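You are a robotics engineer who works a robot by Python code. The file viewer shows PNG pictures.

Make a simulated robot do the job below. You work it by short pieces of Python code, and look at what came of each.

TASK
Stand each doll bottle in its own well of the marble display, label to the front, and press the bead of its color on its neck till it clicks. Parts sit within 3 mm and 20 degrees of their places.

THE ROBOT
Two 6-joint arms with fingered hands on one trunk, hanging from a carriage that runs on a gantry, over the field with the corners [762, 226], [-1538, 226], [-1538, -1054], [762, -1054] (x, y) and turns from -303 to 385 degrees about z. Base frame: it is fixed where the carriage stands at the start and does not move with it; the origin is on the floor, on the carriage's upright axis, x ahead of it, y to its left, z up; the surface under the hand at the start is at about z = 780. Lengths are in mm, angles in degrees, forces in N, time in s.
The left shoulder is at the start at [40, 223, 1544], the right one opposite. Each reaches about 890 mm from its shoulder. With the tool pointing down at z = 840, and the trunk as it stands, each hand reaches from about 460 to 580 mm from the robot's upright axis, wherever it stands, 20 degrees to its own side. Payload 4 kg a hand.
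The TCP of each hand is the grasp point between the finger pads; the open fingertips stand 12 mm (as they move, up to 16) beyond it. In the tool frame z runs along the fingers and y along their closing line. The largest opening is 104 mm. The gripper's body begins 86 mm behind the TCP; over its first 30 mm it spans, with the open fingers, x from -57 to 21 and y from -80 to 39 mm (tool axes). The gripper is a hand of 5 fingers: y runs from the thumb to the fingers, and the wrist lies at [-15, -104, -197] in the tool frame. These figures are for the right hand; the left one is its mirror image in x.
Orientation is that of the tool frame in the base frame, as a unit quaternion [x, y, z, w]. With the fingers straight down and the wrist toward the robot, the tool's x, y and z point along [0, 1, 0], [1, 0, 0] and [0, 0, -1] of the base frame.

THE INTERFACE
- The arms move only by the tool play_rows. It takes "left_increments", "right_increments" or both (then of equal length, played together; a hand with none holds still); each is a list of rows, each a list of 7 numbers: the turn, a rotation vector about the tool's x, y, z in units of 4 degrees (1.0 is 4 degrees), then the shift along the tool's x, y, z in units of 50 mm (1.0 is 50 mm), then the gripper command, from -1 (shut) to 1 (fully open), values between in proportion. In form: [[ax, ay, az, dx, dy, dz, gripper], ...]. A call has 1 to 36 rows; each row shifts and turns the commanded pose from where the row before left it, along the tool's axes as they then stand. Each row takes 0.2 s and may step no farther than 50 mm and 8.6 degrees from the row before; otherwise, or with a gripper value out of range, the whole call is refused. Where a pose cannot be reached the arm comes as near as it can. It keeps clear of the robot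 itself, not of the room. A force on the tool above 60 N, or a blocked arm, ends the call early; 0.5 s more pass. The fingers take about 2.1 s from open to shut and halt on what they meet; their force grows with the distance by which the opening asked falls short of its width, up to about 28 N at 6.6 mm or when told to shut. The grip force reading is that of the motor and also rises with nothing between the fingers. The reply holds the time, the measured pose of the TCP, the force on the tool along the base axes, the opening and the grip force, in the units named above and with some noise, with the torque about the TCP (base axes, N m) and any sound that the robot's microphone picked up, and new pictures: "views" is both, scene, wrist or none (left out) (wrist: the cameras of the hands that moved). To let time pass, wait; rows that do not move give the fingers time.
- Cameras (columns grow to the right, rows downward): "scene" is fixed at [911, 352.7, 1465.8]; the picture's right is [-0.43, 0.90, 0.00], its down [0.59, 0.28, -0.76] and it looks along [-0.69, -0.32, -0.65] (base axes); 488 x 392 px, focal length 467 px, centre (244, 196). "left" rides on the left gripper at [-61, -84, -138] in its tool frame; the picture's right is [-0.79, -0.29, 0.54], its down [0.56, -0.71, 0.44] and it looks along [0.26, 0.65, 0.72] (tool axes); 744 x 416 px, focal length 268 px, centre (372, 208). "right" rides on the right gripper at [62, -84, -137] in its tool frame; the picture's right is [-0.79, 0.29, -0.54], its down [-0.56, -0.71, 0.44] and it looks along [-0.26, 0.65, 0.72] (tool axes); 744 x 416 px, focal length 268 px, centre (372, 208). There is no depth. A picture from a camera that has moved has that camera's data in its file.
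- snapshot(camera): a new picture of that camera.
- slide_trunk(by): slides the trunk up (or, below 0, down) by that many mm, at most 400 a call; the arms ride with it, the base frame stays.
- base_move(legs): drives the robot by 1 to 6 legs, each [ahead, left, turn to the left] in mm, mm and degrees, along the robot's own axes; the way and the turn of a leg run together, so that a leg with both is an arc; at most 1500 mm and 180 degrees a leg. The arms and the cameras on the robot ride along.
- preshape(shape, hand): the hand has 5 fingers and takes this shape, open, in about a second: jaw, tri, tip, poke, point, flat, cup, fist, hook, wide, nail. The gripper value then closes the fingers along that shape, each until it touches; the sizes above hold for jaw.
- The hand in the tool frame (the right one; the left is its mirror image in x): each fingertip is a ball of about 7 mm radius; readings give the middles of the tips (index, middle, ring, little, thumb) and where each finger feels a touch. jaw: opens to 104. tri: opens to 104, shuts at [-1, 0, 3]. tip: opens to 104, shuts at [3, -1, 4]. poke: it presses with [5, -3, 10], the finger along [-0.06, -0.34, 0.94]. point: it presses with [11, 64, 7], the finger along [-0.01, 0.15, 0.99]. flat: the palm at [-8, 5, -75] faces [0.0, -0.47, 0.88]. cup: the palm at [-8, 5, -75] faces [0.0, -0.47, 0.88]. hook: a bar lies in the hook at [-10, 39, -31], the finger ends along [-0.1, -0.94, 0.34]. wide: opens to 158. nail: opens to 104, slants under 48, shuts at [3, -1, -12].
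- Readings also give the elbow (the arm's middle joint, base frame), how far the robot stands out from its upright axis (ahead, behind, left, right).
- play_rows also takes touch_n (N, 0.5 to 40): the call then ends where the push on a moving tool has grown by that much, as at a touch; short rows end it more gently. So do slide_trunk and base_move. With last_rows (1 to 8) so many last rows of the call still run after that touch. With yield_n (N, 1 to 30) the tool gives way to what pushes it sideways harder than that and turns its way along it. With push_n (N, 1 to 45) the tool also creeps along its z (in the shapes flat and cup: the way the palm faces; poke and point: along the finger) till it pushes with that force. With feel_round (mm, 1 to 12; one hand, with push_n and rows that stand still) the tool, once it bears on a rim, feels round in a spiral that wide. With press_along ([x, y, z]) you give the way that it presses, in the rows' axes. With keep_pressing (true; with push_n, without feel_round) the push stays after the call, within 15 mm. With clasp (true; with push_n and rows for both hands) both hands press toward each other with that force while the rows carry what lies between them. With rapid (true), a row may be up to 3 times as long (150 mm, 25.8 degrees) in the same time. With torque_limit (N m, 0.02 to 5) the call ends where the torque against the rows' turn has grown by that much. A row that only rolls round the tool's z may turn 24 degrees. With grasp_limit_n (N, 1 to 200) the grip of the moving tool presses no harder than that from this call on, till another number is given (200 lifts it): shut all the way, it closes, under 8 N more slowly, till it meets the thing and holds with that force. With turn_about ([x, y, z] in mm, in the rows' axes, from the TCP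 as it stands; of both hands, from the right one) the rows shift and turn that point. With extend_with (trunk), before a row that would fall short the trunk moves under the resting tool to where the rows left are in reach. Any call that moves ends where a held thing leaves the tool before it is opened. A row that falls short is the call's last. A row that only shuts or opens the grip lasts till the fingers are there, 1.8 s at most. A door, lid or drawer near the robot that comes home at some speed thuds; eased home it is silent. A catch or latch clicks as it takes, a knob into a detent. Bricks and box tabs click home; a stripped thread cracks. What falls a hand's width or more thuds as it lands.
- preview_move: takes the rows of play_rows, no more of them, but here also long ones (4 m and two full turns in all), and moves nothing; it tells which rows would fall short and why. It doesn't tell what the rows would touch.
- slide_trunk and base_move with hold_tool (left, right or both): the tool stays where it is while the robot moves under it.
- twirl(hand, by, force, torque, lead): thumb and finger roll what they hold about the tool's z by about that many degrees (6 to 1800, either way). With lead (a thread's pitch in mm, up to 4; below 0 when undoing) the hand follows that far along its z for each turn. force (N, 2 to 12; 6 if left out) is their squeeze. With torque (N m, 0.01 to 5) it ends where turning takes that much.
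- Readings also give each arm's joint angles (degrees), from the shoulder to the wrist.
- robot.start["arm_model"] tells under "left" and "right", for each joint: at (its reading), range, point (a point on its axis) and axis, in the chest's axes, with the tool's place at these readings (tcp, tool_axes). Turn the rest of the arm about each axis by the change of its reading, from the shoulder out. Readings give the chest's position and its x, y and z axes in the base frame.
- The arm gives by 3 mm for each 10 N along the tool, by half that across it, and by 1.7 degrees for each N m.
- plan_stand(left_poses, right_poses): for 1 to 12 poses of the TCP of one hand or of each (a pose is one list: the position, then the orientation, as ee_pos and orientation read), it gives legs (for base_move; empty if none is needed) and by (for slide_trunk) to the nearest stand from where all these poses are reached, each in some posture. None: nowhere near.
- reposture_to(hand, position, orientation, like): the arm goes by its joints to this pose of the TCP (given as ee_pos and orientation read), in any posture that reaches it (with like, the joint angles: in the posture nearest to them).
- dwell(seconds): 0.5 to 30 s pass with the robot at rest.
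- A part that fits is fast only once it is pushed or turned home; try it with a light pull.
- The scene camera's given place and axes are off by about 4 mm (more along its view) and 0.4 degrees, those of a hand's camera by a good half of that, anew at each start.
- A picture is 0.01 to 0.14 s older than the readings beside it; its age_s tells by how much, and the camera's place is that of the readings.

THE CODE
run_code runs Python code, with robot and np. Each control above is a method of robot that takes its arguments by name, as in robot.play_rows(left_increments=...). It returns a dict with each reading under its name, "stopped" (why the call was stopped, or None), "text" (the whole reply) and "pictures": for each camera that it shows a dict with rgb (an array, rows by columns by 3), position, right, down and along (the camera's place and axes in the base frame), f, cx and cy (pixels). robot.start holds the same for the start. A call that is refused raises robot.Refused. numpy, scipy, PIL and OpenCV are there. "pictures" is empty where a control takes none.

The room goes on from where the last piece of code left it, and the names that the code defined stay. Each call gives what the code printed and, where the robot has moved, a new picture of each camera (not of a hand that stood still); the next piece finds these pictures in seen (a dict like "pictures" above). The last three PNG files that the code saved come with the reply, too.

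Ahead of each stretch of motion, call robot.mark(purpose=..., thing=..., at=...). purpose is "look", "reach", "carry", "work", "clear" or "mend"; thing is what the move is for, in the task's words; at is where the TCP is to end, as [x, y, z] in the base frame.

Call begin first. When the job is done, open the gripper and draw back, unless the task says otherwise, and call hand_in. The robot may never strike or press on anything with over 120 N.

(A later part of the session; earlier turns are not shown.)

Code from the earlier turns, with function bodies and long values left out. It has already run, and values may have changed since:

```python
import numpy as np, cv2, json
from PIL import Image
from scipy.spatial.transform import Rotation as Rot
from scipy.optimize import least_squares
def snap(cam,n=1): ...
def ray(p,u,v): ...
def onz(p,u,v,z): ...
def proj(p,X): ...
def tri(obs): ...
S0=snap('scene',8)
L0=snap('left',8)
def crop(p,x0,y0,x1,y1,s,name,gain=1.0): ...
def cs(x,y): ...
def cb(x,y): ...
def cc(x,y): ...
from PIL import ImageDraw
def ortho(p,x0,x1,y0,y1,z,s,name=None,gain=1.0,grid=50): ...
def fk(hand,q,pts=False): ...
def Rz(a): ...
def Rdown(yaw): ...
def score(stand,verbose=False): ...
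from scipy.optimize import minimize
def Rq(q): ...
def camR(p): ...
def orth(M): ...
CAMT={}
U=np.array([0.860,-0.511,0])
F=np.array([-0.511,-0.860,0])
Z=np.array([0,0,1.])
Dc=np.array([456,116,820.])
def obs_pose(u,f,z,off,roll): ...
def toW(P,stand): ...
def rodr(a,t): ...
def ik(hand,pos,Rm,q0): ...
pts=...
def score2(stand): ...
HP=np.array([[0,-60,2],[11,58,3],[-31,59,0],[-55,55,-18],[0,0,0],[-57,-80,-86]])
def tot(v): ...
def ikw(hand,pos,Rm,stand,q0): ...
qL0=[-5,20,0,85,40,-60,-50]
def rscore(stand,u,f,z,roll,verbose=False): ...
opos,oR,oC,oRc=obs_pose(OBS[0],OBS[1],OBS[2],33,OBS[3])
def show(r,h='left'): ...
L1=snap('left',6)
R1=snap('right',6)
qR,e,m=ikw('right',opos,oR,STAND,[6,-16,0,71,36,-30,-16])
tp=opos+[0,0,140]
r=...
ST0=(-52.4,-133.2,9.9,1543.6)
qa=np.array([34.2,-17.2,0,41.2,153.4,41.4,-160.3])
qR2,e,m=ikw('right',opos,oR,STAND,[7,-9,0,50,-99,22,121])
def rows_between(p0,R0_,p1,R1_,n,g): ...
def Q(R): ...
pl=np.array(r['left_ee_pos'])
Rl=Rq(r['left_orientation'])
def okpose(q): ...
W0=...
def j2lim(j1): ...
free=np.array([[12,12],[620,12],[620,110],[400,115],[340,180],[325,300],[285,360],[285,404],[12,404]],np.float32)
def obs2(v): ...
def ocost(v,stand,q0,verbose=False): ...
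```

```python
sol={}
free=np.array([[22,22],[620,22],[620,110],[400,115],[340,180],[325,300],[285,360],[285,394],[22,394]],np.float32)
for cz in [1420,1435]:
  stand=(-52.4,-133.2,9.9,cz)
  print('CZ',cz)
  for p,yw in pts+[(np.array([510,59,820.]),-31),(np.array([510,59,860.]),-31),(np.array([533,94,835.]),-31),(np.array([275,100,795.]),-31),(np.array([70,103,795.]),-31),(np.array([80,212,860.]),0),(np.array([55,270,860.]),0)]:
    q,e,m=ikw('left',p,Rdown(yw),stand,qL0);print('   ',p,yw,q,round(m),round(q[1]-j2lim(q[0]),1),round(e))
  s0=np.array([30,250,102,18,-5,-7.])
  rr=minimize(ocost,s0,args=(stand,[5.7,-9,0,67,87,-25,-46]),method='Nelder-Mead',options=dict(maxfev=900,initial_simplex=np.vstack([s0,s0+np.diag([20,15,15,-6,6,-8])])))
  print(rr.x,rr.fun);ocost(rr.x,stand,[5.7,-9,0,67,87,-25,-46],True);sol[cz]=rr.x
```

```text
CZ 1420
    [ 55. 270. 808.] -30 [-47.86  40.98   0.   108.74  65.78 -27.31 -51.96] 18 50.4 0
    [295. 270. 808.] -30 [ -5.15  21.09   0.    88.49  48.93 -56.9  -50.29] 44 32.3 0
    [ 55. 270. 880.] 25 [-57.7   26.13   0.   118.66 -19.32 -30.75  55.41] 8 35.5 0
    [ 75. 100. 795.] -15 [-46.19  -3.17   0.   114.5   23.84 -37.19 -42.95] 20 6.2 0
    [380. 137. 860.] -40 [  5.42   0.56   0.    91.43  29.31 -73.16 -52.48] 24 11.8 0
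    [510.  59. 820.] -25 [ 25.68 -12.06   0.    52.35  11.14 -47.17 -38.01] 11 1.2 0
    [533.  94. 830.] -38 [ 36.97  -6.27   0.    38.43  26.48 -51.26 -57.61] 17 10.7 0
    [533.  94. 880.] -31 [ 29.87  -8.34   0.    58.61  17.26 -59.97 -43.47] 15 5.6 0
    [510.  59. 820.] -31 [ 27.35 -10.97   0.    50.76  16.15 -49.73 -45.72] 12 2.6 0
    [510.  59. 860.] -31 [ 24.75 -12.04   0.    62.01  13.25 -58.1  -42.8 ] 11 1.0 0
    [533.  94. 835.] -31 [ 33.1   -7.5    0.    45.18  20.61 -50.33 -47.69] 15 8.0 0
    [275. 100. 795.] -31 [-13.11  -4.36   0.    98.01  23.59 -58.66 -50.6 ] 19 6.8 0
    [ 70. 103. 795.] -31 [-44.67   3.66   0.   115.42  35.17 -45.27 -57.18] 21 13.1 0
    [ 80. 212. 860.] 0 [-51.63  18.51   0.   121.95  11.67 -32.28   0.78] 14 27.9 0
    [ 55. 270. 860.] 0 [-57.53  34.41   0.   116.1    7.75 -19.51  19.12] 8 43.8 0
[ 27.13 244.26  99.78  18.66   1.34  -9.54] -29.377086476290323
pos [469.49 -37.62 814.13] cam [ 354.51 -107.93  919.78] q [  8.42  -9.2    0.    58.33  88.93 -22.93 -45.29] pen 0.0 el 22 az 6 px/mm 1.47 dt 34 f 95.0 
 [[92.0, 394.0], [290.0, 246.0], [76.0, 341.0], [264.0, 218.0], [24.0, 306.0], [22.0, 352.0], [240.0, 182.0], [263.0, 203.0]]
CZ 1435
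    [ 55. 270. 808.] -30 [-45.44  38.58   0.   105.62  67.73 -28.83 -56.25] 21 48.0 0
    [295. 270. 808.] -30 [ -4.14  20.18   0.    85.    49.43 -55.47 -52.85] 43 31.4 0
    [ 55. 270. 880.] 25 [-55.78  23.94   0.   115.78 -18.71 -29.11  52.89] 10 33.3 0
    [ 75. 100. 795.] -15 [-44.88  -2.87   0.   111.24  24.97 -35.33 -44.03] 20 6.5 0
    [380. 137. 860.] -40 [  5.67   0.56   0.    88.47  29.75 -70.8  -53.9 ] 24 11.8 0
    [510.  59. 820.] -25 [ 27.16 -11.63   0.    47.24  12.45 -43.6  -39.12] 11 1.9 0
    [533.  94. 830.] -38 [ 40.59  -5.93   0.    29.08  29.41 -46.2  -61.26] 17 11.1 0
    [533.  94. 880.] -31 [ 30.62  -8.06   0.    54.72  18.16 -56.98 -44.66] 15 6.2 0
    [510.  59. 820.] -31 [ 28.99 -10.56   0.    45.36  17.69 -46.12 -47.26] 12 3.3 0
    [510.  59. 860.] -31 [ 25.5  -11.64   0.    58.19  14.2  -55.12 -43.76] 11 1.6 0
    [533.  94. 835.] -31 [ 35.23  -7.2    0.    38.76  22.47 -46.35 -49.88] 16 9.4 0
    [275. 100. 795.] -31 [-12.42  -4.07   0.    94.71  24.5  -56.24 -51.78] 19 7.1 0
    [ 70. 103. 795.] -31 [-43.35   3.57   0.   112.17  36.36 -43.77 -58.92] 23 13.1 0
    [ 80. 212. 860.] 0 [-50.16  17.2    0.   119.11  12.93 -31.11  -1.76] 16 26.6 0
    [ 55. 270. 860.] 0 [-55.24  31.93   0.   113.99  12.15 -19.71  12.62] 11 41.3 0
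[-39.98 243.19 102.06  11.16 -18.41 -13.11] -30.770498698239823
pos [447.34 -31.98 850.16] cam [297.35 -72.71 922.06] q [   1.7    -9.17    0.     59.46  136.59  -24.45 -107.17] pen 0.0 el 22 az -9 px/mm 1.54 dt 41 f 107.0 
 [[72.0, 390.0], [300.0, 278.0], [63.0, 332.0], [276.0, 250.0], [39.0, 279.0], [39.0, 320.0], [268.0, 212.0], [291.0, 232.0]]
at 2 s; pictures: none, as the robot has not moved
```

```python
STAND=(-52.4,-133.2,9.9,1430)
q0=[8,-9,0,56,92,-23,-48]
s0=sol[1420]
rr=minimize(lambda v:ocost(v,STAND,q0)+max(0,20-v[0])*.2+max(0,105-v[2])*.3,s0,method='Nelder-Mead',options=dict(maxfev=900,initial_simplex=np.vstack([s0,s0+np.diag([8,8,8,-3,3,-4])])))
print(rr.x);ocost(rr.x,STAND,q0,True)
opos,oR,oC,oRc=obs2(rr.x)
qR,e,m=ikw('right',opos,oR,STAND,q0)
for s in np.linspace(0,1,6):
    q=qa+(qR-qa)*s
    print(q,toW(fk('right',q)[0],ST0),round(q[1]-j2lim(q[0]),1))
tp=opos+[0,0,113.6]
robot.mark(purpose='look',thing='marble display (idle hand parked out of the way, its camera on the wells)',at=opos.tolist())
r=robot.reposture_to(hand='right',position=tp.tolist(),orientation=Q(oR),like=qR.tolist())
print(r['text'])
```

```text
[ 28.32 242.37 105.    17.65   2.19  -9.65]
pos [469.68 -38.24 816.37] cam [ 356.5  -106.91  925.  ] q [  9.3   -9.2    0.    56.48  88.08 -22.41 -44.96] pen 0.0 el 23 az 7 px/mm 1.46 dt 37 f 95.0 
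 [[93.0, 394.0], [290.0, 246.0], [75.0, 341.0], [263.0, 218.0], [23.0, 307.0], [22.0, 353.0], [239.0, 181.0], [263.0, 203.0]]
[  34.2  -17.2    0.    41.2  153.4   41.4 -160.3] [556.04   0.54 980.87] -1.1
[  29.22  -15.6     0.     44.26  140.34   28.64 -137.23] [579.84 -24.47 966.75] -1.7
[  24.24  -14.      0.     47.31  127.27   15.88 -114.17] [585.74 -37.94 962.1 ] -1.0
[ 19.26 -12.4    0.    50.37 114.21   3.11 -91.1 ] [569.25 -40.37 958.54] -0.3
[ 14.28 -10.8    0.    53.42 101.14  -9.65 -68.03] [529.53 -37.56 948.84] 0.8
[  9.3   -9.2    0.    56.48  88.08 -22.41 -44.96] [469.67 -38.23 929.97] 2.0
clock: 4.3
left_ee_pos: [162.8, 298.1, 1052.7]
left_orientation: [0.643, 0.766, 0.0, 0.0]
left_contact_force: [-1.7, 1.1, 1.3]
left_torque: [0.03, 0.01, 0.0]
left_grip_width: 103.8
left_grasp_force: 0.1
left_shape: jaw
left_fingertips: [[-11.4, 58.3, 2.8], [9.3, 58.8, 3.3], [30.9, 59.0, -0.1], [54.7, 55.0, -17.8], [0.1, -59.2, 2.7]]
left_joint angles: [-44.3, 41.6, 0.0, 124.2, 8.8, -41.0, 34.7]
left_elbow: [-246.3, 288.8, 1341.3]
right_ee_pos: [469.6, -38.9, 929.8]
right_orientation: [0.624, 0.611, 0.406, -0.269]
right_contact_force: [-1.2, 0.3, 0.2]
right_torque: [0.02, 0.0, 0.01]
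right_grip_width: 103.8
right_grasp_force: 0.1
right_shape: jaw
right_fingertips: [[11.1, 58.3, 3.0], [-9.6, 60.0, 4.0], [-31.8, 59.4, -0.1], [-56.0, 54.7, -17.9], [-0.4, -58.7, 2.7]]
right_joint angles: [9.4, -9.1, 0.0, 56.2, 88.5, -22.7, -45.1]
right_elbow: [99.3, -280.5, 1213.5]
trunk travel left (down, up): [-797.0, 3.0]
robot x, y, heading: [-58.3, -133.0, 10.1]
stands out: [599.0, 194.0, 530.0, 287.0]
chest position: [-52.6, -133.6, 1543.8]
chest axes: [[0.9851, 0.1721, 0.0], [-0.1721, 0.9851, 0.0], [0.0, 0.0, 1.0]]
at 4 s; pictures: scene, right
```

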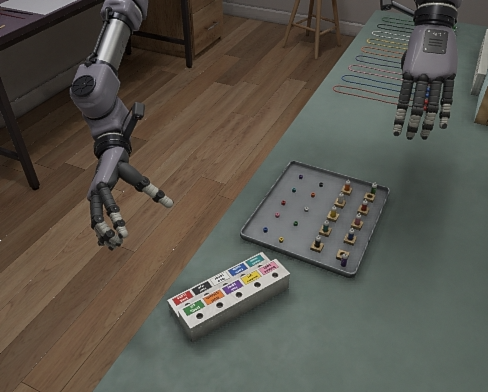

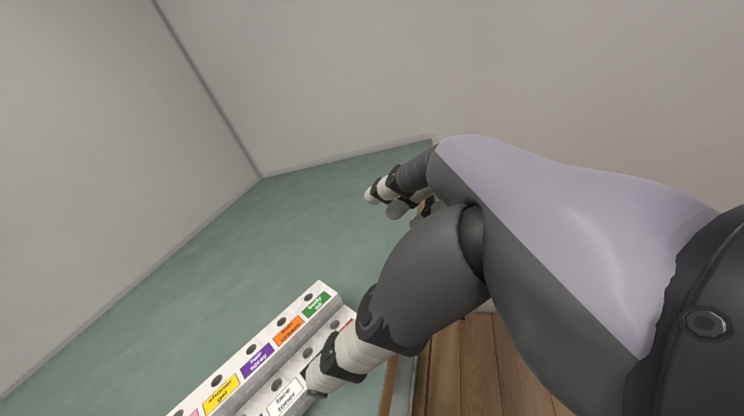

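```python
R2=snap('right',4);L1b=snap('left',2)
print(L1b['position'],R2['position'])
robot.mark(purpose='reach',thing='doll bottles in the tray',at=[163,298,939])
r=robot.slide_trunk(by=-113.6);show(r);show(r,'right')
r=robot.preshape(shape='tip',hand='left');print(r['text'])
```

```text
[  90.8  223.  1189.5] [ 358.  -110.2 1038.7]
t 6.3 stop None | left [164.2, 299.9, 938.5] [0.643, 0.766, 0.0, 0.0] F [-0.5, 0.4, 0.3] w 103.8 g 0.0 q [-44.5, 41.8, 0.0, 124.3, 8.6, -41.0, 35.0]
t 6.3 stop None | right [469.3, -38.0, 815.7] [0.624, 0.611, 0.406, -0.268] F [0.1, -0.1, -0.4] w 103.8 g 0.0 q [9.3, -9.3, 0.0, 56.7, 87.4, -22.6, -44.3]
clock: 7.2
left_ee_pos: [163.9, 300.1, 938.3]
left_orientation: [0.643, 0.766, 0.0, 0.0]
left_contact_force: [-0.2, 0.4, -0.8]
left_torque: [0.02, 0.0, 0.04]
left_grip_width: 99.5
left_grasp_force: 0.0
left_shape: tip
left_fingertips: [[-11.0, 57.7, 2.9], [9.8, -2.9, -43.2], [26.1, -7.2, -51.0], [41.7, -10.7, -56.9], [0.1, -59.2, 2.7]]
left_joint angles: [-44.5, 41.8, 0.0, 124.3, 8.6, -41.0, 34.9]
left_elbow: [-249.5, 290.4, 1225.9]
right_ee_pos: [469.9, -39.1, 817.4]
right_orientation: [0.625, 0.611, 0.406, -0.268]
right_contact_force: [0.1, 0.8, -0.1]
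right_torque: [0.01, 0.0, -0.01]
right_grip_width: 103.8
right_grasp_force: 0.1
right_shape: jaw
right_fingertips: [[11.1, 58.3, 3.0], [-9.6, 60.0, 4.0], [-31.8, 59.4, -0.1], [-56.0, 54.7, -17.9], [-0.4, -58.7, 2.7]]
right_joint angles: [9.5, -9.2, 0.0, 56.2, 88.2, -22.6, -45.0]
right_elbow: [99.3, -277.8, 1100.4]
trunk travel left (down, up): [-683.0, 117.0]
robot x, y, heading: [-58.3, -133.0, 10.1]
stands out: [599.0, 194.0, 531.0, 287.0]
chest position: [-52.5, -134.3, 1429.7]
chest axes: [[0.9851, 0.1721, 0.0], [-0.1721, 0.9851, 0.0], [0.0, 0.0, 1.0]]
at 7 s; pictures: scene, right, left
```

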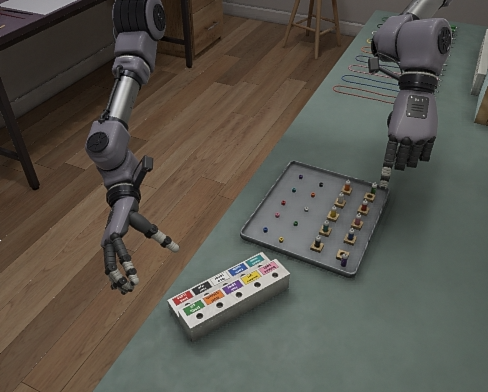

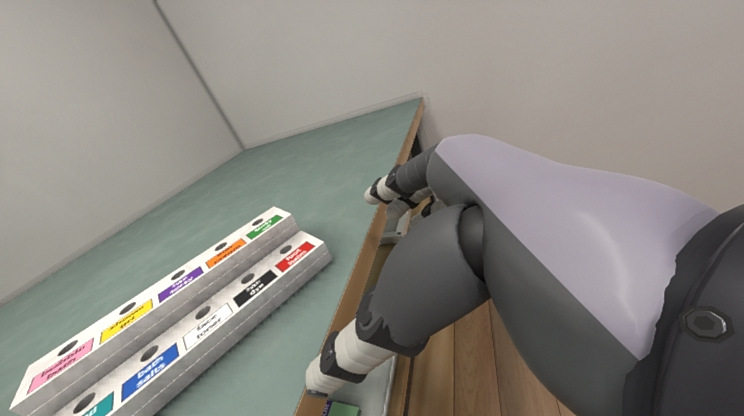

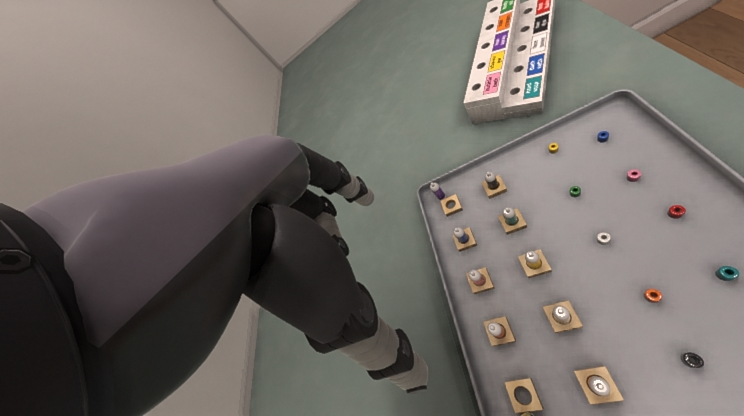

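```python
L2=snap('left',6);R3=snap('right',6);S2=snap('scene',6)
for h,p in [('left',L2),('right',R3)]:
    Rt=Rq(r[h+'_orientation']);print(h,p['position'],Rt.T@(p['position']-np.array(r[h+'_ee_pos'])),np.degrees(Rot.from_matrix(CAMT[h][1].T@orth(Rt.T@camR(p))).as_rotvec()))
crop(L2,410,160,640,416,5,'a.png')
crop(R3,0,190,340,416,4,'b.png')
ortho(L2,40,330,70,310,795,4,'c.png');
```

```text
left [  90.7  224.1 1075.2] [ -62.17  -85.26 -136.9 ] [-0.07 -0.08  0.06]
right [ 357.6 -109.2  926.7] [  61.45  -84.81 -136.03] [-0.18 -0.01  0.02]
at 7 s; pictures: a.png, b.png, c.png
```

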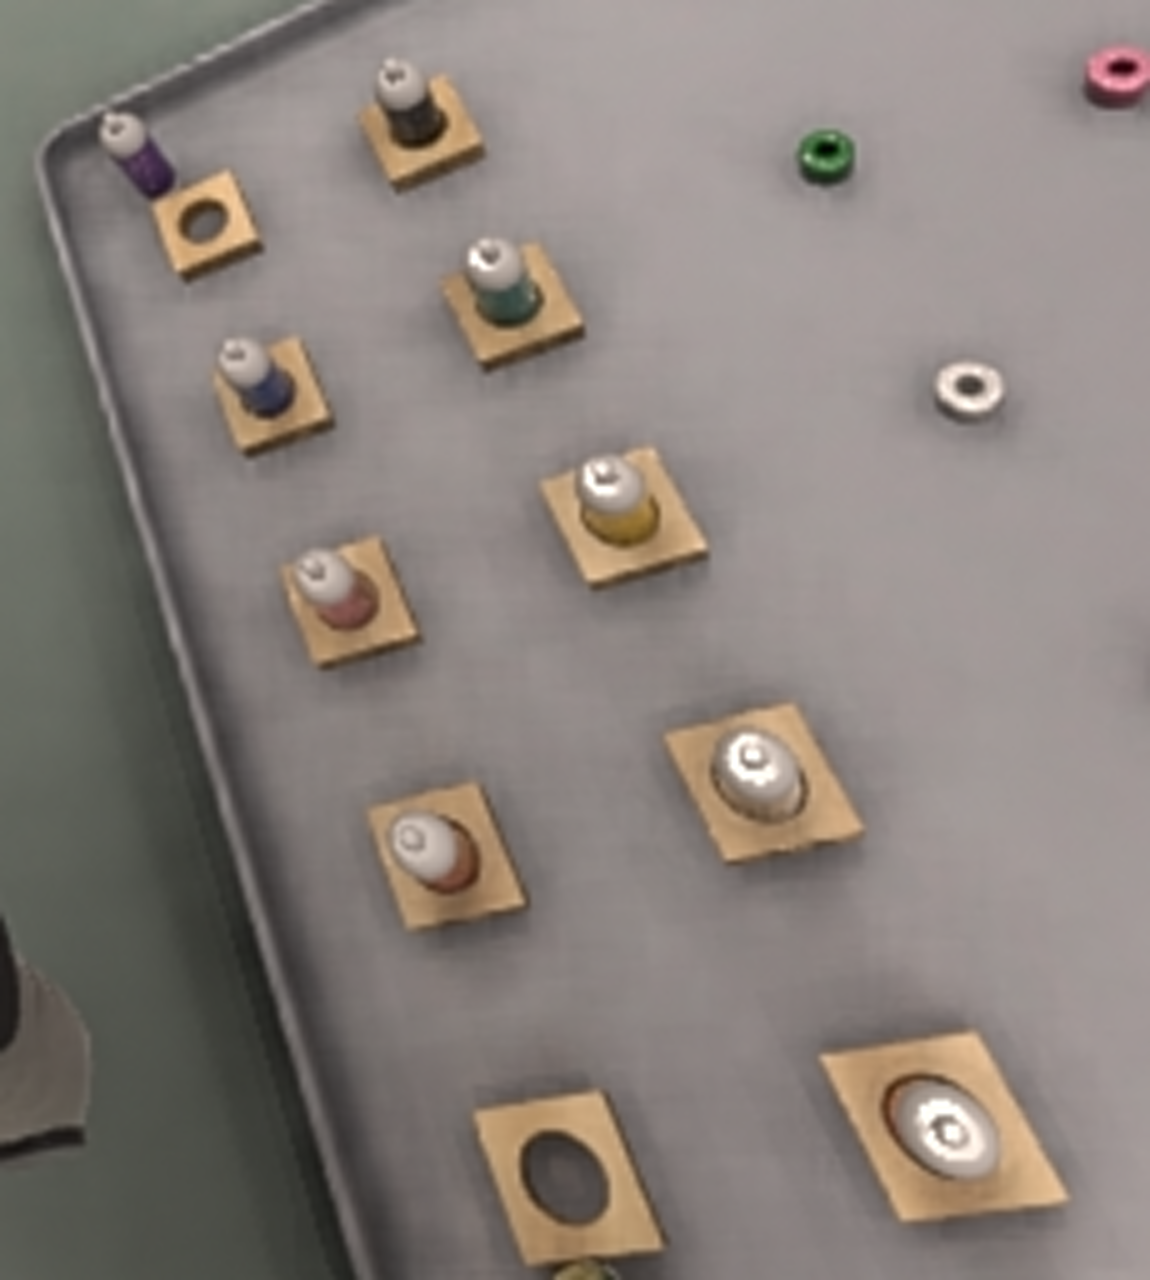

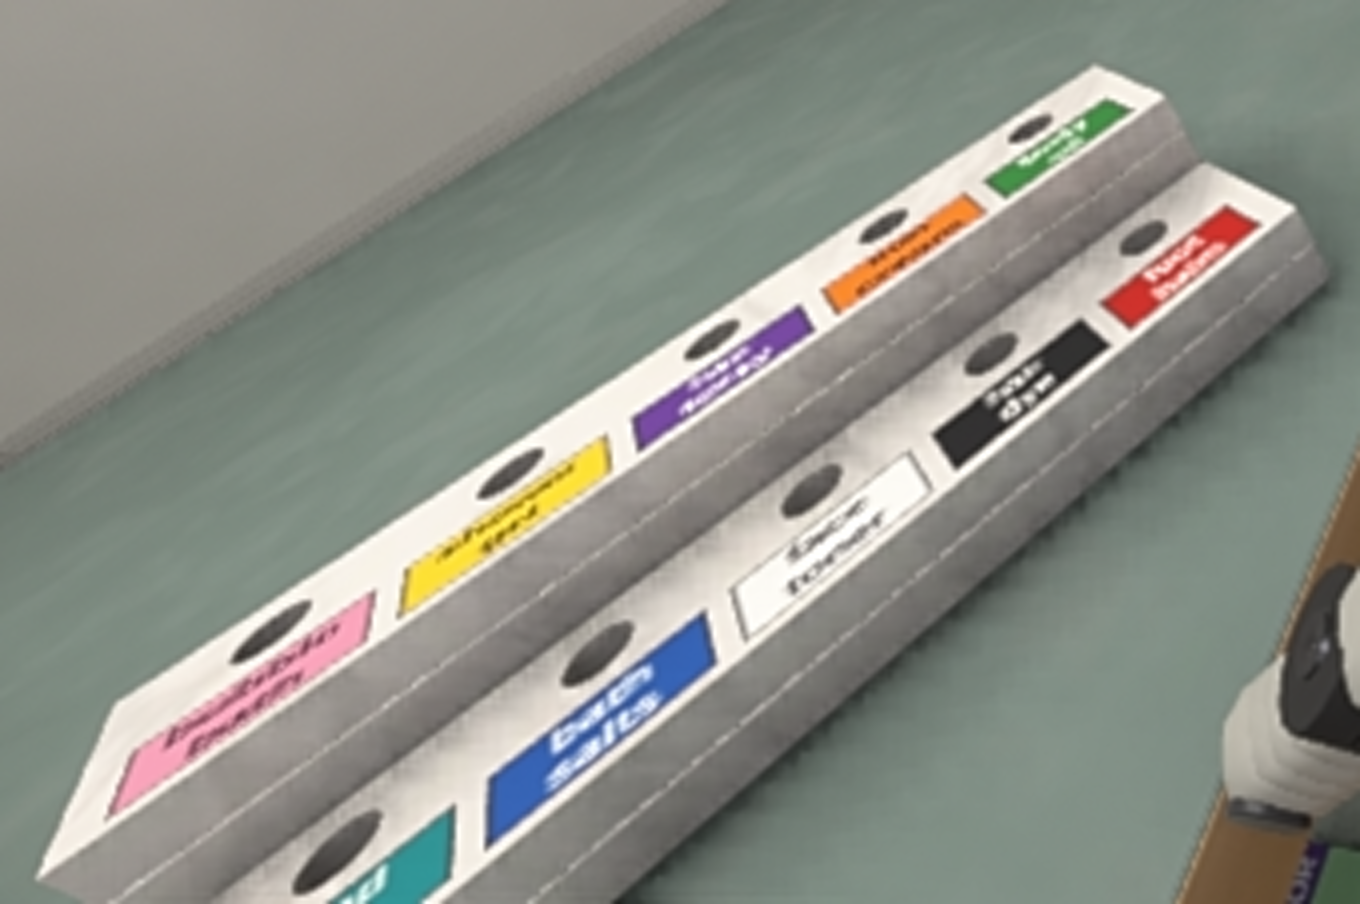

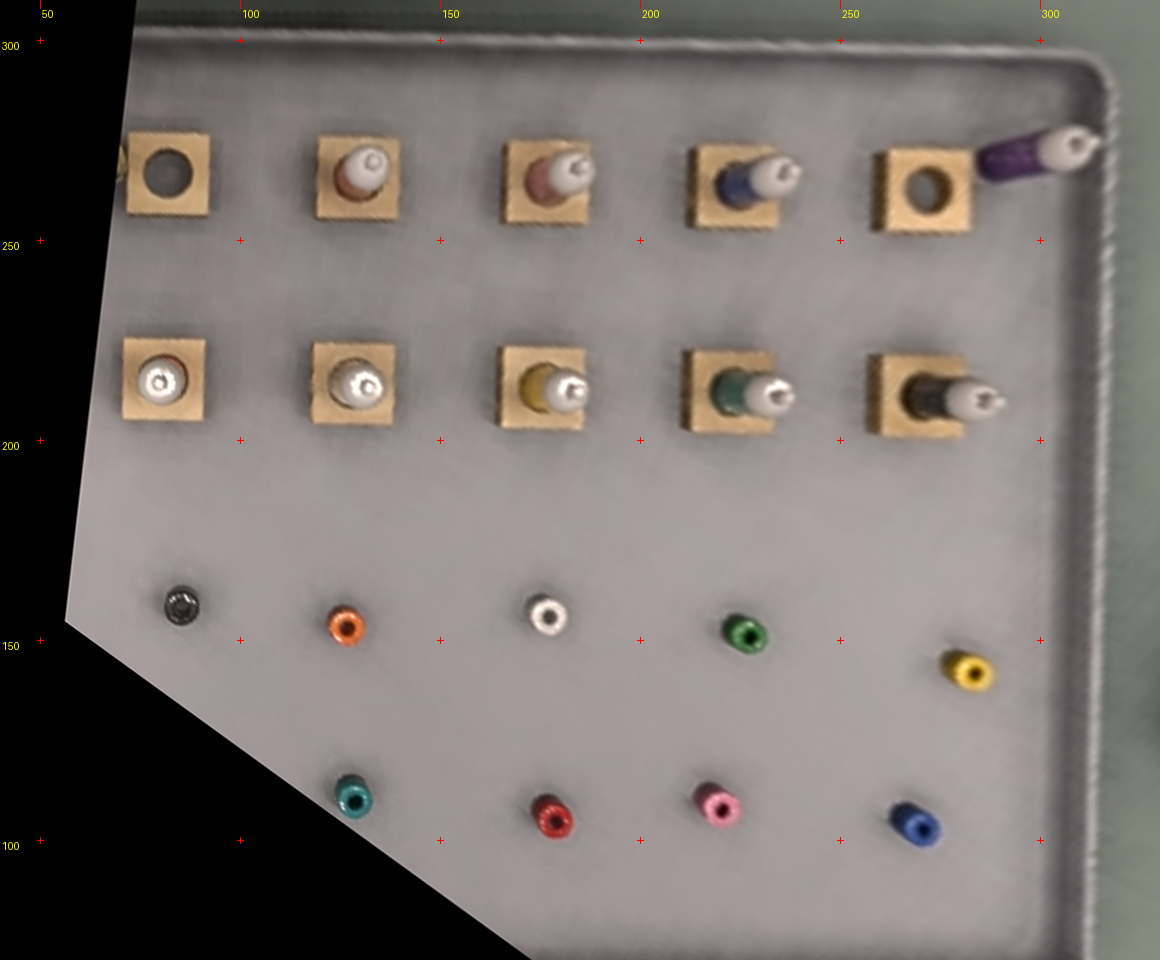

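```python
from scipy.ndimage import map_coordinates, gaussian_filter
def pr_(cam,X):  # cam=(pos,R,f,cx,cy) -> pixel index coords
    Y=(np.asarray(X,float)-cam[0])@cam[1]
    return np.stack([cam[3]+cam[2]*Y[...,0]/Y[...,2],cam[4]+cam[2]*Y[...,1]/Y[...,2]],-1)
def cam0(p): return (np.array(p['position'],float),orth(camR(p)),float(p['f']),p['cx']-.5,p['cy']-.5)
def camadj(c,d):  # d: shift (cam axes, mm), turn (cam axes, deg)
    return (c[0]+c[1]@d[:3],c[1]@cv2.Rodrigues(np.radians(np.array(d[3:6],float)))[0],c[2],c[3],c[4])
def asp(c,rgb): return dict(position=c[0],right=c[1][:,0],down=c[1][:,1],along=c[1][:,2],f=c[2],cx=c[3],cy=c[4],rgb=rgb)
def samp(img,uv):
    sh=uv.shape[:-1];u=uv.reshape(-1,2).astype(np.float32)
    n=len(u);m=int(np.ceil(n/1000))*1000
    u=np.vstack([u,np.zeros((m-n,2),np.float32)]).reshape(-1,1000,2)
    return cv2.remap(img,u[...,0],u[...,1],cv2.INTER_CUBIC,borderMode=cv2.BORDER_REPLICATE).reshape(m,-1)[:n].reshape(*sh,-1)
def findedges(img,cam,P,N,rad,ch=None,thr=6):
    # P points, N outward in-plane normals(3D). ch: per point colour direction (outward increase) or None
    uv=pr_(cam,P[0]);t=pr_(cam,P[0]+.2*P[1])-uv;t/=np.linalg.norm(t,axis=1,keepdims=True)+1e-9
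    n=np.stack([-t[:,1],t[:,0]],1);n*=np.sign(((pr_(cam,P[0]+.2*N)-uv)*n).sum(1))[:,None]
    s=np.arange(-rad-.5,rad+.51,.125)
    pro=np.mean([samp(img,uv[:,None]+s[None,:,None]*n[:,None]+o*t[:,None]) for o in (-.6,0,.6)],0)
    g=pro[:,8:]-pro[:,:-8];ss=s[4:-4]
    G=np.linalg.norm(g,axis=2) if ch is None else np.einsum('ijk,ik->ij',g,ch)
    k=G.argmax(1);kk=np.clip(k,1,len(ss)-2);i=np.arange(len(k))
    a,b,c=G[i,kk-1],G[i,kk],G[i,kk+1]
    off=ss[kk]+.125*np.clip(.5*(a-c)/(a-2*b+c-1e-9),-1,1)
    H,W=img.shape[:2]
    ok=(k==kk)&(b>thr)&(uv[:,0]>3)&(uv[:,0]<W-4)&(uv[:,1]>3)&(uv[:,1]<H-4)
    return uv+off[:,None]*n,n,ok,b
def circ(c,r,n=20):
    a=np.arange(n)*2*np.pi/n;N=np.stack([np.cos(a),np.sin(a),0*a],1);T=np.stack([-np.sin(a),np.cos(a),0*a],1)
    return c+r*N,T,N
def rect(c,w,h,ex,ey,n=4):
    s=(np.arange(n)+.5)/n*1.7-.85;P=[];T=[];N=[]
    for nn,tt,a,b in [(ex,ey,w,h),(-ex,ey,w,h),(ey,ex,h,w),(-ey,ex,h,w)]:
        P.append(c+nn*a/2+s[:,None]*tt*b/2);T.append(np.tile(tt,(n,1)));N.append(np.tile(nn,(n,1)))
    return np.vstack(P),np.vstack(T),np.vstack(N)
COL=['teal','blue','white','black','red','pink','yellow','purple','orange','green']
# display params: cx,cy,theta,zlow,zup,pitch,rowd,wellr,lw,lh,loff
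def wells(d):
    ex=Rz(d[2])[:,0];ey=Rz(d[2])[:,1]
    return np.array([[d[0],d[1],d[3+j]]+(i-2)*d[5]*ex+j*d[6]*ey for j in (0,1) for i in range(5)])
def dispmodel(d):
    ex=Rz(d[2])[:,0];ey=Rz(d[2])[:,1];o=[]
    for w in wells(d):
        o.append(circ(w,d[7],16));o.append(rect(w-d[10]*ey,d[8],d[9],ex,ey,4))
    return [np.vstack(x) for x in zip(*o)]
# tray params: cx,cy,theta,ztop,px,py,size,holer
def holders(t):
    ex=Rz(t[2])[:,0];ey=Rz(t[2])[:,1]
    return np.array([[t[0],t[1],t[3]]+(i-2)*t[4]*ex+j*t[5]*ey for j in (0,1) for i in range(5)])
def traymodel(t):
    ex=Rz(t[2])[:,0];ey=Rz(t[2])[:,1];o=[]
    Hs=holders(t)
    for w in Hs: o.append(rect(w,t[6],t[6],ex,ey,5))
    for k in (5,9): o.append(circ(Hs[k],t[7],16))
    return [np.vstack(x) for x in zip(*o)]
D=np.array([445.4,98.4,-30.7,803,823,38.2,41.1,6.1,33,19,18.5]);TR=np.array([176.5,212.5,-1.3,795,48,52,20.5,6.1])
def overlay(p,cam,Ps,box,s,name=None,gain=1,cols=[(255,0,0),(0,255,255),(255,255,0),(0,255,0)]):
    im=Image.fromarray(crop(p,*box,s,None,gain));d=ImageDraw.Draw(im)
    for P,c in zip(Ps,cols):
        uv=pr_(cam,P) if P.shape[-1]==3 else P
        for u,v in (uv-box[:2]+.5)*s-.5: d.ellipse([u-1,v-1,u+1,v+1],fill=c)
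    if name: im.save(name)
    return im
overlay(R3,cam0(R3),[dispmodel(D)[0]],(0,190,340,416),4,'a.png')
overlay(L2,cam0(L2),[dispmodel(D)[0],traymodel(TR)[0]],(400,0,660,416),3,'b.png')
overlay(R1,cam0(R1),[dispmodel(D)[0]],(0,230,260,416),4,'c.png');
```

```text
at 7 s; pictures: a.png, b.png, c.png
```

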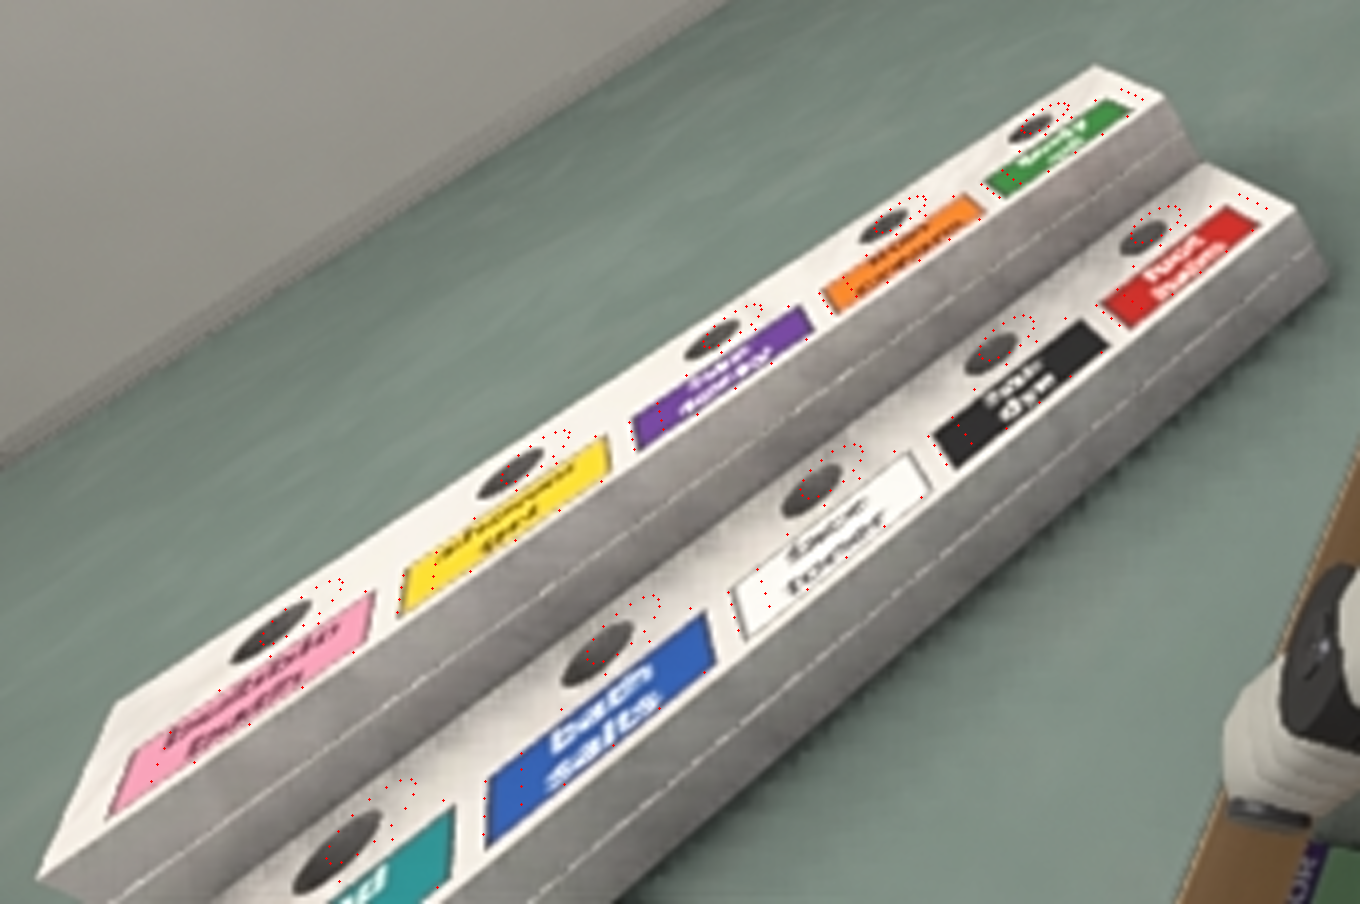

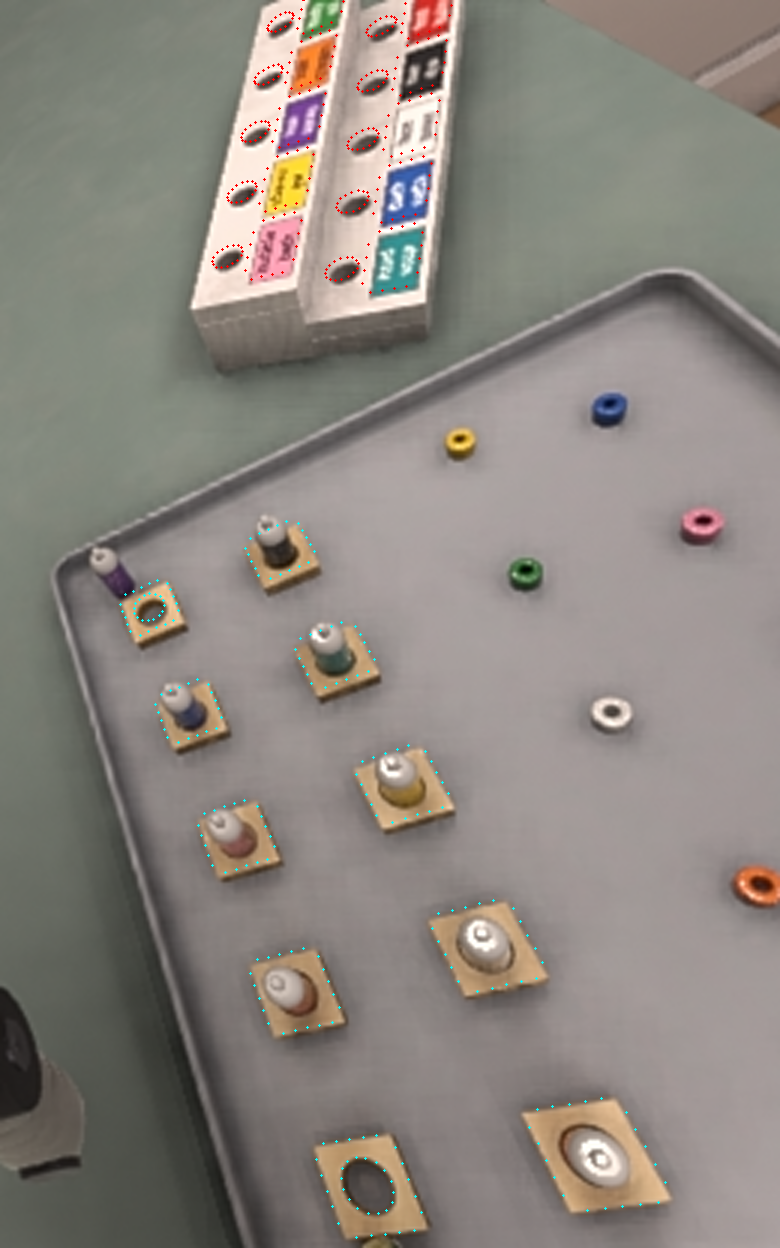

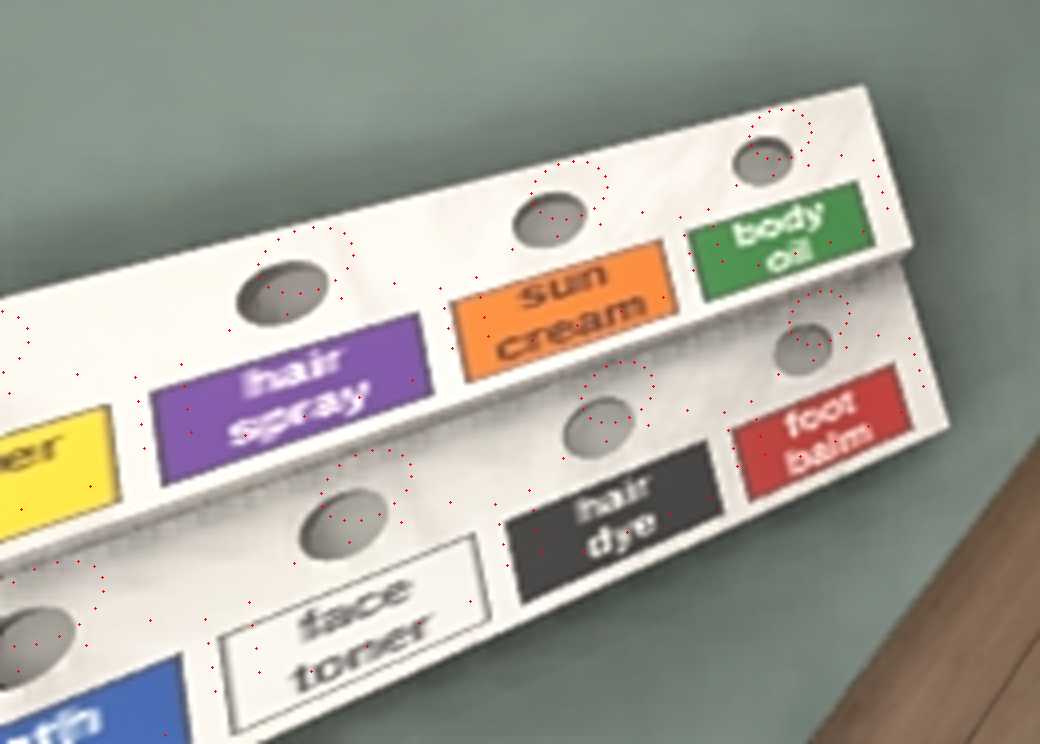

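```python
GR=np.ones(3)/3**.5
def handmask_ok(name,uv):
    # free part of the picture (not covered by own hand)
    if name=='scene': return np.ones(len(uv),bool)
    u=uv[:,0] if name=='right' else 743-uv[:,0]
    v=uv[:,1]
    return (v<130)|((u<345)&(v<300))|(u<300)
def coarse(img,cam,P,T,N,ch,name,R=10):
    uv=pr_(cam,P);n=pr_(cam,P+.2*N)-uv;t=pr_(cam,P+.2*T)-uv;nn=np.stack([-t[:,1],t[:,0]],1);nn/=np.linalg.norm(nn,axis=1,keepdims=True);nn*=np.sign((nn*n).sum(1))[:,None]
    H,W=img.shape[:2];ok=(uv[:,0]>R)&(uv[:,0]<W-R)&(uv[:,1]>R)&(uv[:,1]<H-R)&handmask_ok(name,uv)
    if ok.sum()<20: return None
    sm=cv2.GaussianBlur(img,(0,0),.8);best=(-1e9,)
    for du in range(-R,R+1):
        for dv in range(-R,R+1):
            q=uv[ok]+[du,dv];g=((samp(sm,q+nn[ok])-samp(sm,q-nn[ok]))*ch[ok]).sum(1)
            sc=np.clip(g,-40,40).mean()
            if sc>best[0]: best=(sc,du,dv)
    return best
def model(D,TR):
    a=dispmodel(D);b=traymodel(TR)
    return [np.vstack([x,y]) for x,y in zip(a,b)]
nD=len(dispmodel(D)[0]);nT=len(traymodel(TR)[0])
CH=np.tile(GR,(nD+nT,1));CH[nD:]=-np.array([.8,.5,-.33])/np.linalg.norm([.8,.5,-.33]);CH[-32:]=np.array([.8,.6,0])
USE=np.ones(nD+nT,bool);USE[2*32+16:3*32]=False  # white label
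PICS=[('scene',S0),('left',L0),('left',L1),('left',L2),('right',R1),('right',R2),('right',R3)]
P,T,N=model(D,TR)
for name,p in PICS:
    img=p['rgb'].astype(np.float32)
    print(name,coarse(img,cam0(p),P[:nD],T[:nD],N[:nD],CH[:nD],name),coarse(img,cam0(p),P[nD:],T[nD:],N[nD:],CH[nD:],name,6))
```

```text
scene (np.float64(29.24216463080782), 0, 0) (np.float64(24.84418862434582), 1, 1)
left (np.float64(36.18586888463583), 0, 0) (np.float64(38.86849811986515), -2, 0)
left (np.float64(35.54526523388668), 1, 1) (np.float64(37.88364524203672), 1, 0)
left (np.float64(35.5526087143157), 1, 1) (np.float64(36.70137600680603), 0, 1)
right (np.float64(30.224254562499116), -5, 8) None
right (np.float64(36.8038390443493), -3, 4) None
right (np.float64(27.658779249385923), -5, 4) None
at 7 s; pictures: none, as the robot has not moved
```

```python
def vis_mask(cam,P,D):
    # lower-tier points hidden by the upper tier
    ex=Rz(D[2])[:,0];ey=Rz(D[2])[:,1];c=np.array([D[0],D[1],0])
    d=cam[0]-P;s=(D[4]-P[:,2])/d[:,2];X=P+d*s[:,None]-c
    return ~((P[:,2]<D[4]-5)&(X@ey>10)&(np.abs(X@ex)<101)&(X@ey<60))
def collect(name,img,cam,D,TR,rad,shifts=None,use=None):
    P,T,N=model(D,TR);out=[]
    for k,sl in enumerate([slice(0,nD),slice(nD,None)]):
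        c=cam
        if shifts is not None:
            if shifts[k] is None: continue
            c=(cam[0],cam[1],cam[2],cam[3]+shifts[k][1],cam[4]+shifts[k][2])
        front=((P[sl]-cam[0])@cam[1][:,2])>30
        if not front.all(): 
            if front.sum()<10: continue
        uv,n,ok,b=findedges(img,c,(P[sl],T[sl]),N[sl],rad,CH[sl],thr=18)
        ok&=front&handmask_ok(name,uv)&USE[sl]&vis_mask(cam,P[sl],D)
        if use is not None: ok&=use[sl]
        ii=np.arange(nD+nT)[sl][ok];out.append((ii,uv[ok],n[ok]))
    return [np.concatenate(x) for x in zip(*out)]
SIG={'scene':np.r_[4,4,6,.4,.4,.4],'left':np.r_[2,2,3,.25,.25,.25],'right':np.r_[2,2,3,.25,.25,.25]}
NAMES=['scene','left','right']
def unpack(x,n): return x[:11],x[11:19],x[19:37].reshape(3,6),x[37:37+6*n].reshape(n,6)
def getcam(x,k,PICS):
    D_,T_,M,E=unpack(x,len(PICS));name,p=PICS[k]
    return camadj(camadj(cam0(p),M[NAMES.index(name)]),E[k])
def BA(x,PICS,obs,w=1/.6):
    c0=[cam0(p) for _,p in PICS]
    def f(x):
        D_,T_,M,E=unpack(x,len(PICS));P=model(D_,T_)[0];res=[]
        for k,(name,p) in enumerate(PICS):
            cam=camadj(camadj(c0[k],M[NAMES.index(name)]),E[k]);ii,uv,n=obs[k]
            e=((pr_(cam,P[ii])-uv)*n).sum(1)
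            e=np.sign(e)*np.sqrt(.25*np.log1p(e*e/.25))
            res.append(e*w)
            res.append(E[k]/(np.r_[.4,.4,.4,.06,.06,.06] if name!='scene' else np.full(6,.01)))
        res+= [M[i]/SIG[nm] for i,nm in enumerate(NAMES)]
        return np.concatenate(res)
    s=least_squares(f,x,max_nfev=25,x_scale='jac');return s
x=np.r_[D,TR,np.zeros(18+6*len(PICS))]
IMG=[p['rgb'].astype(np.float32) for _,p in PICS]
obs=[]
for k,(name,p) in enumerate(PICS):
    c=cam0(p)
    sh=[coarse(IMG[k],c,P[:nD],T[:nD],N[:nD],CH[:nD],name),coarse(IMG[k],c,P[nD:],T[nD:],N[nD:],CH[nD:],name,6)]
    obs.append(collect(name,IMG[k],c,D,TR,2.5,sh))
for rad in [2,1.5,1.25,1.25]:
    s=BA(x,PICS,obs);x=s.x;D,TR,M,E=unpack(x,len(PICS))
    obs=[collect(name,IMG[k],getcam(x,k,PICS),D,TR,rad) for k,(name,p) in enumerate(PICS)]
print('D',D,'\nTR',TR,'\nM',M,'\nE',E)
P=model(D,TR)[0]
for k,(name,p) in enumerate(PICS):
    ii,uv,n=obs[k];e=((pr_(getcam(x,k,PICS),P[ii])-uv)*n).sum(1);print(name,len(e),np.median(np.abs(e)).round(2),e.mean().round(2))
print('sd',np.sqrt(np.diag(np.linalg.inv(s.jac.T@s.jac)))[:37])
overlay(R3,getcam(x,6,PICS),[P],(0,190,340,416),4,'a.png')
overlay(L2,getcam(x,3,PICS),[P],(400,0,660,416),3,'b.png');
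```

```text
D [443.63  94.64 -30.76 803.46 823.52  37.99  42.01   5.63  33.76  16.8   18.97] 
TR [175.99 209.98  -1.45 792.99  48.02  52.07  20.39   6.24] 
M [[-0.43 -3.33  8.09 -0.14 -0.1   0.02]
 [ 0.76 -0.79 -2.    0.11  0.11 -0.06]
 [ 4.17 -0.94  0.68  0.27 -0.01  0.12]] 
E [[-0.   -0.    0.   -0.   -0.    0.  ]
 [ 0.33 -0.14 -0.   -0.03  0.04  0.  ]
 [-0.26  0.24  0.29 -0.04 -0.07 -0.03]
 [-0.03 -0.13 -0.33  0.07  0.04  0.03]
 [ 0.19 -0.34  0.14  0.03  0.02  0.01]
 [-0.04  0.04 -0.43 -0.03 -0.03  0.  ]
 [ 0.02  0.26  0.3   0.01  0.01 -0.01]]
scene 447 0.11 0.03
left 433 0.09 0.01
left 533 0.14 0.07
left 511 0.13 0.04
right 195 0.21 -0.18
right 133 0.12 0.0
right 287 0.12 0.02
sd [1.52 0.61 0.11 0.77 0.75 0.11 0.13 0.03 0.11 0.09 0.08 1.65 0.84 0.11 0.85 0.14 0.16 0.08 0.07 2.2  2.12 2.56 0.13 0.14 0.12 1.03 1.28 1.55 0.09 0.11 0.1
 0.99 0.96 1.36 0.1  0.12 0.09]
at 7 s; pictures: a.png, b.png
```

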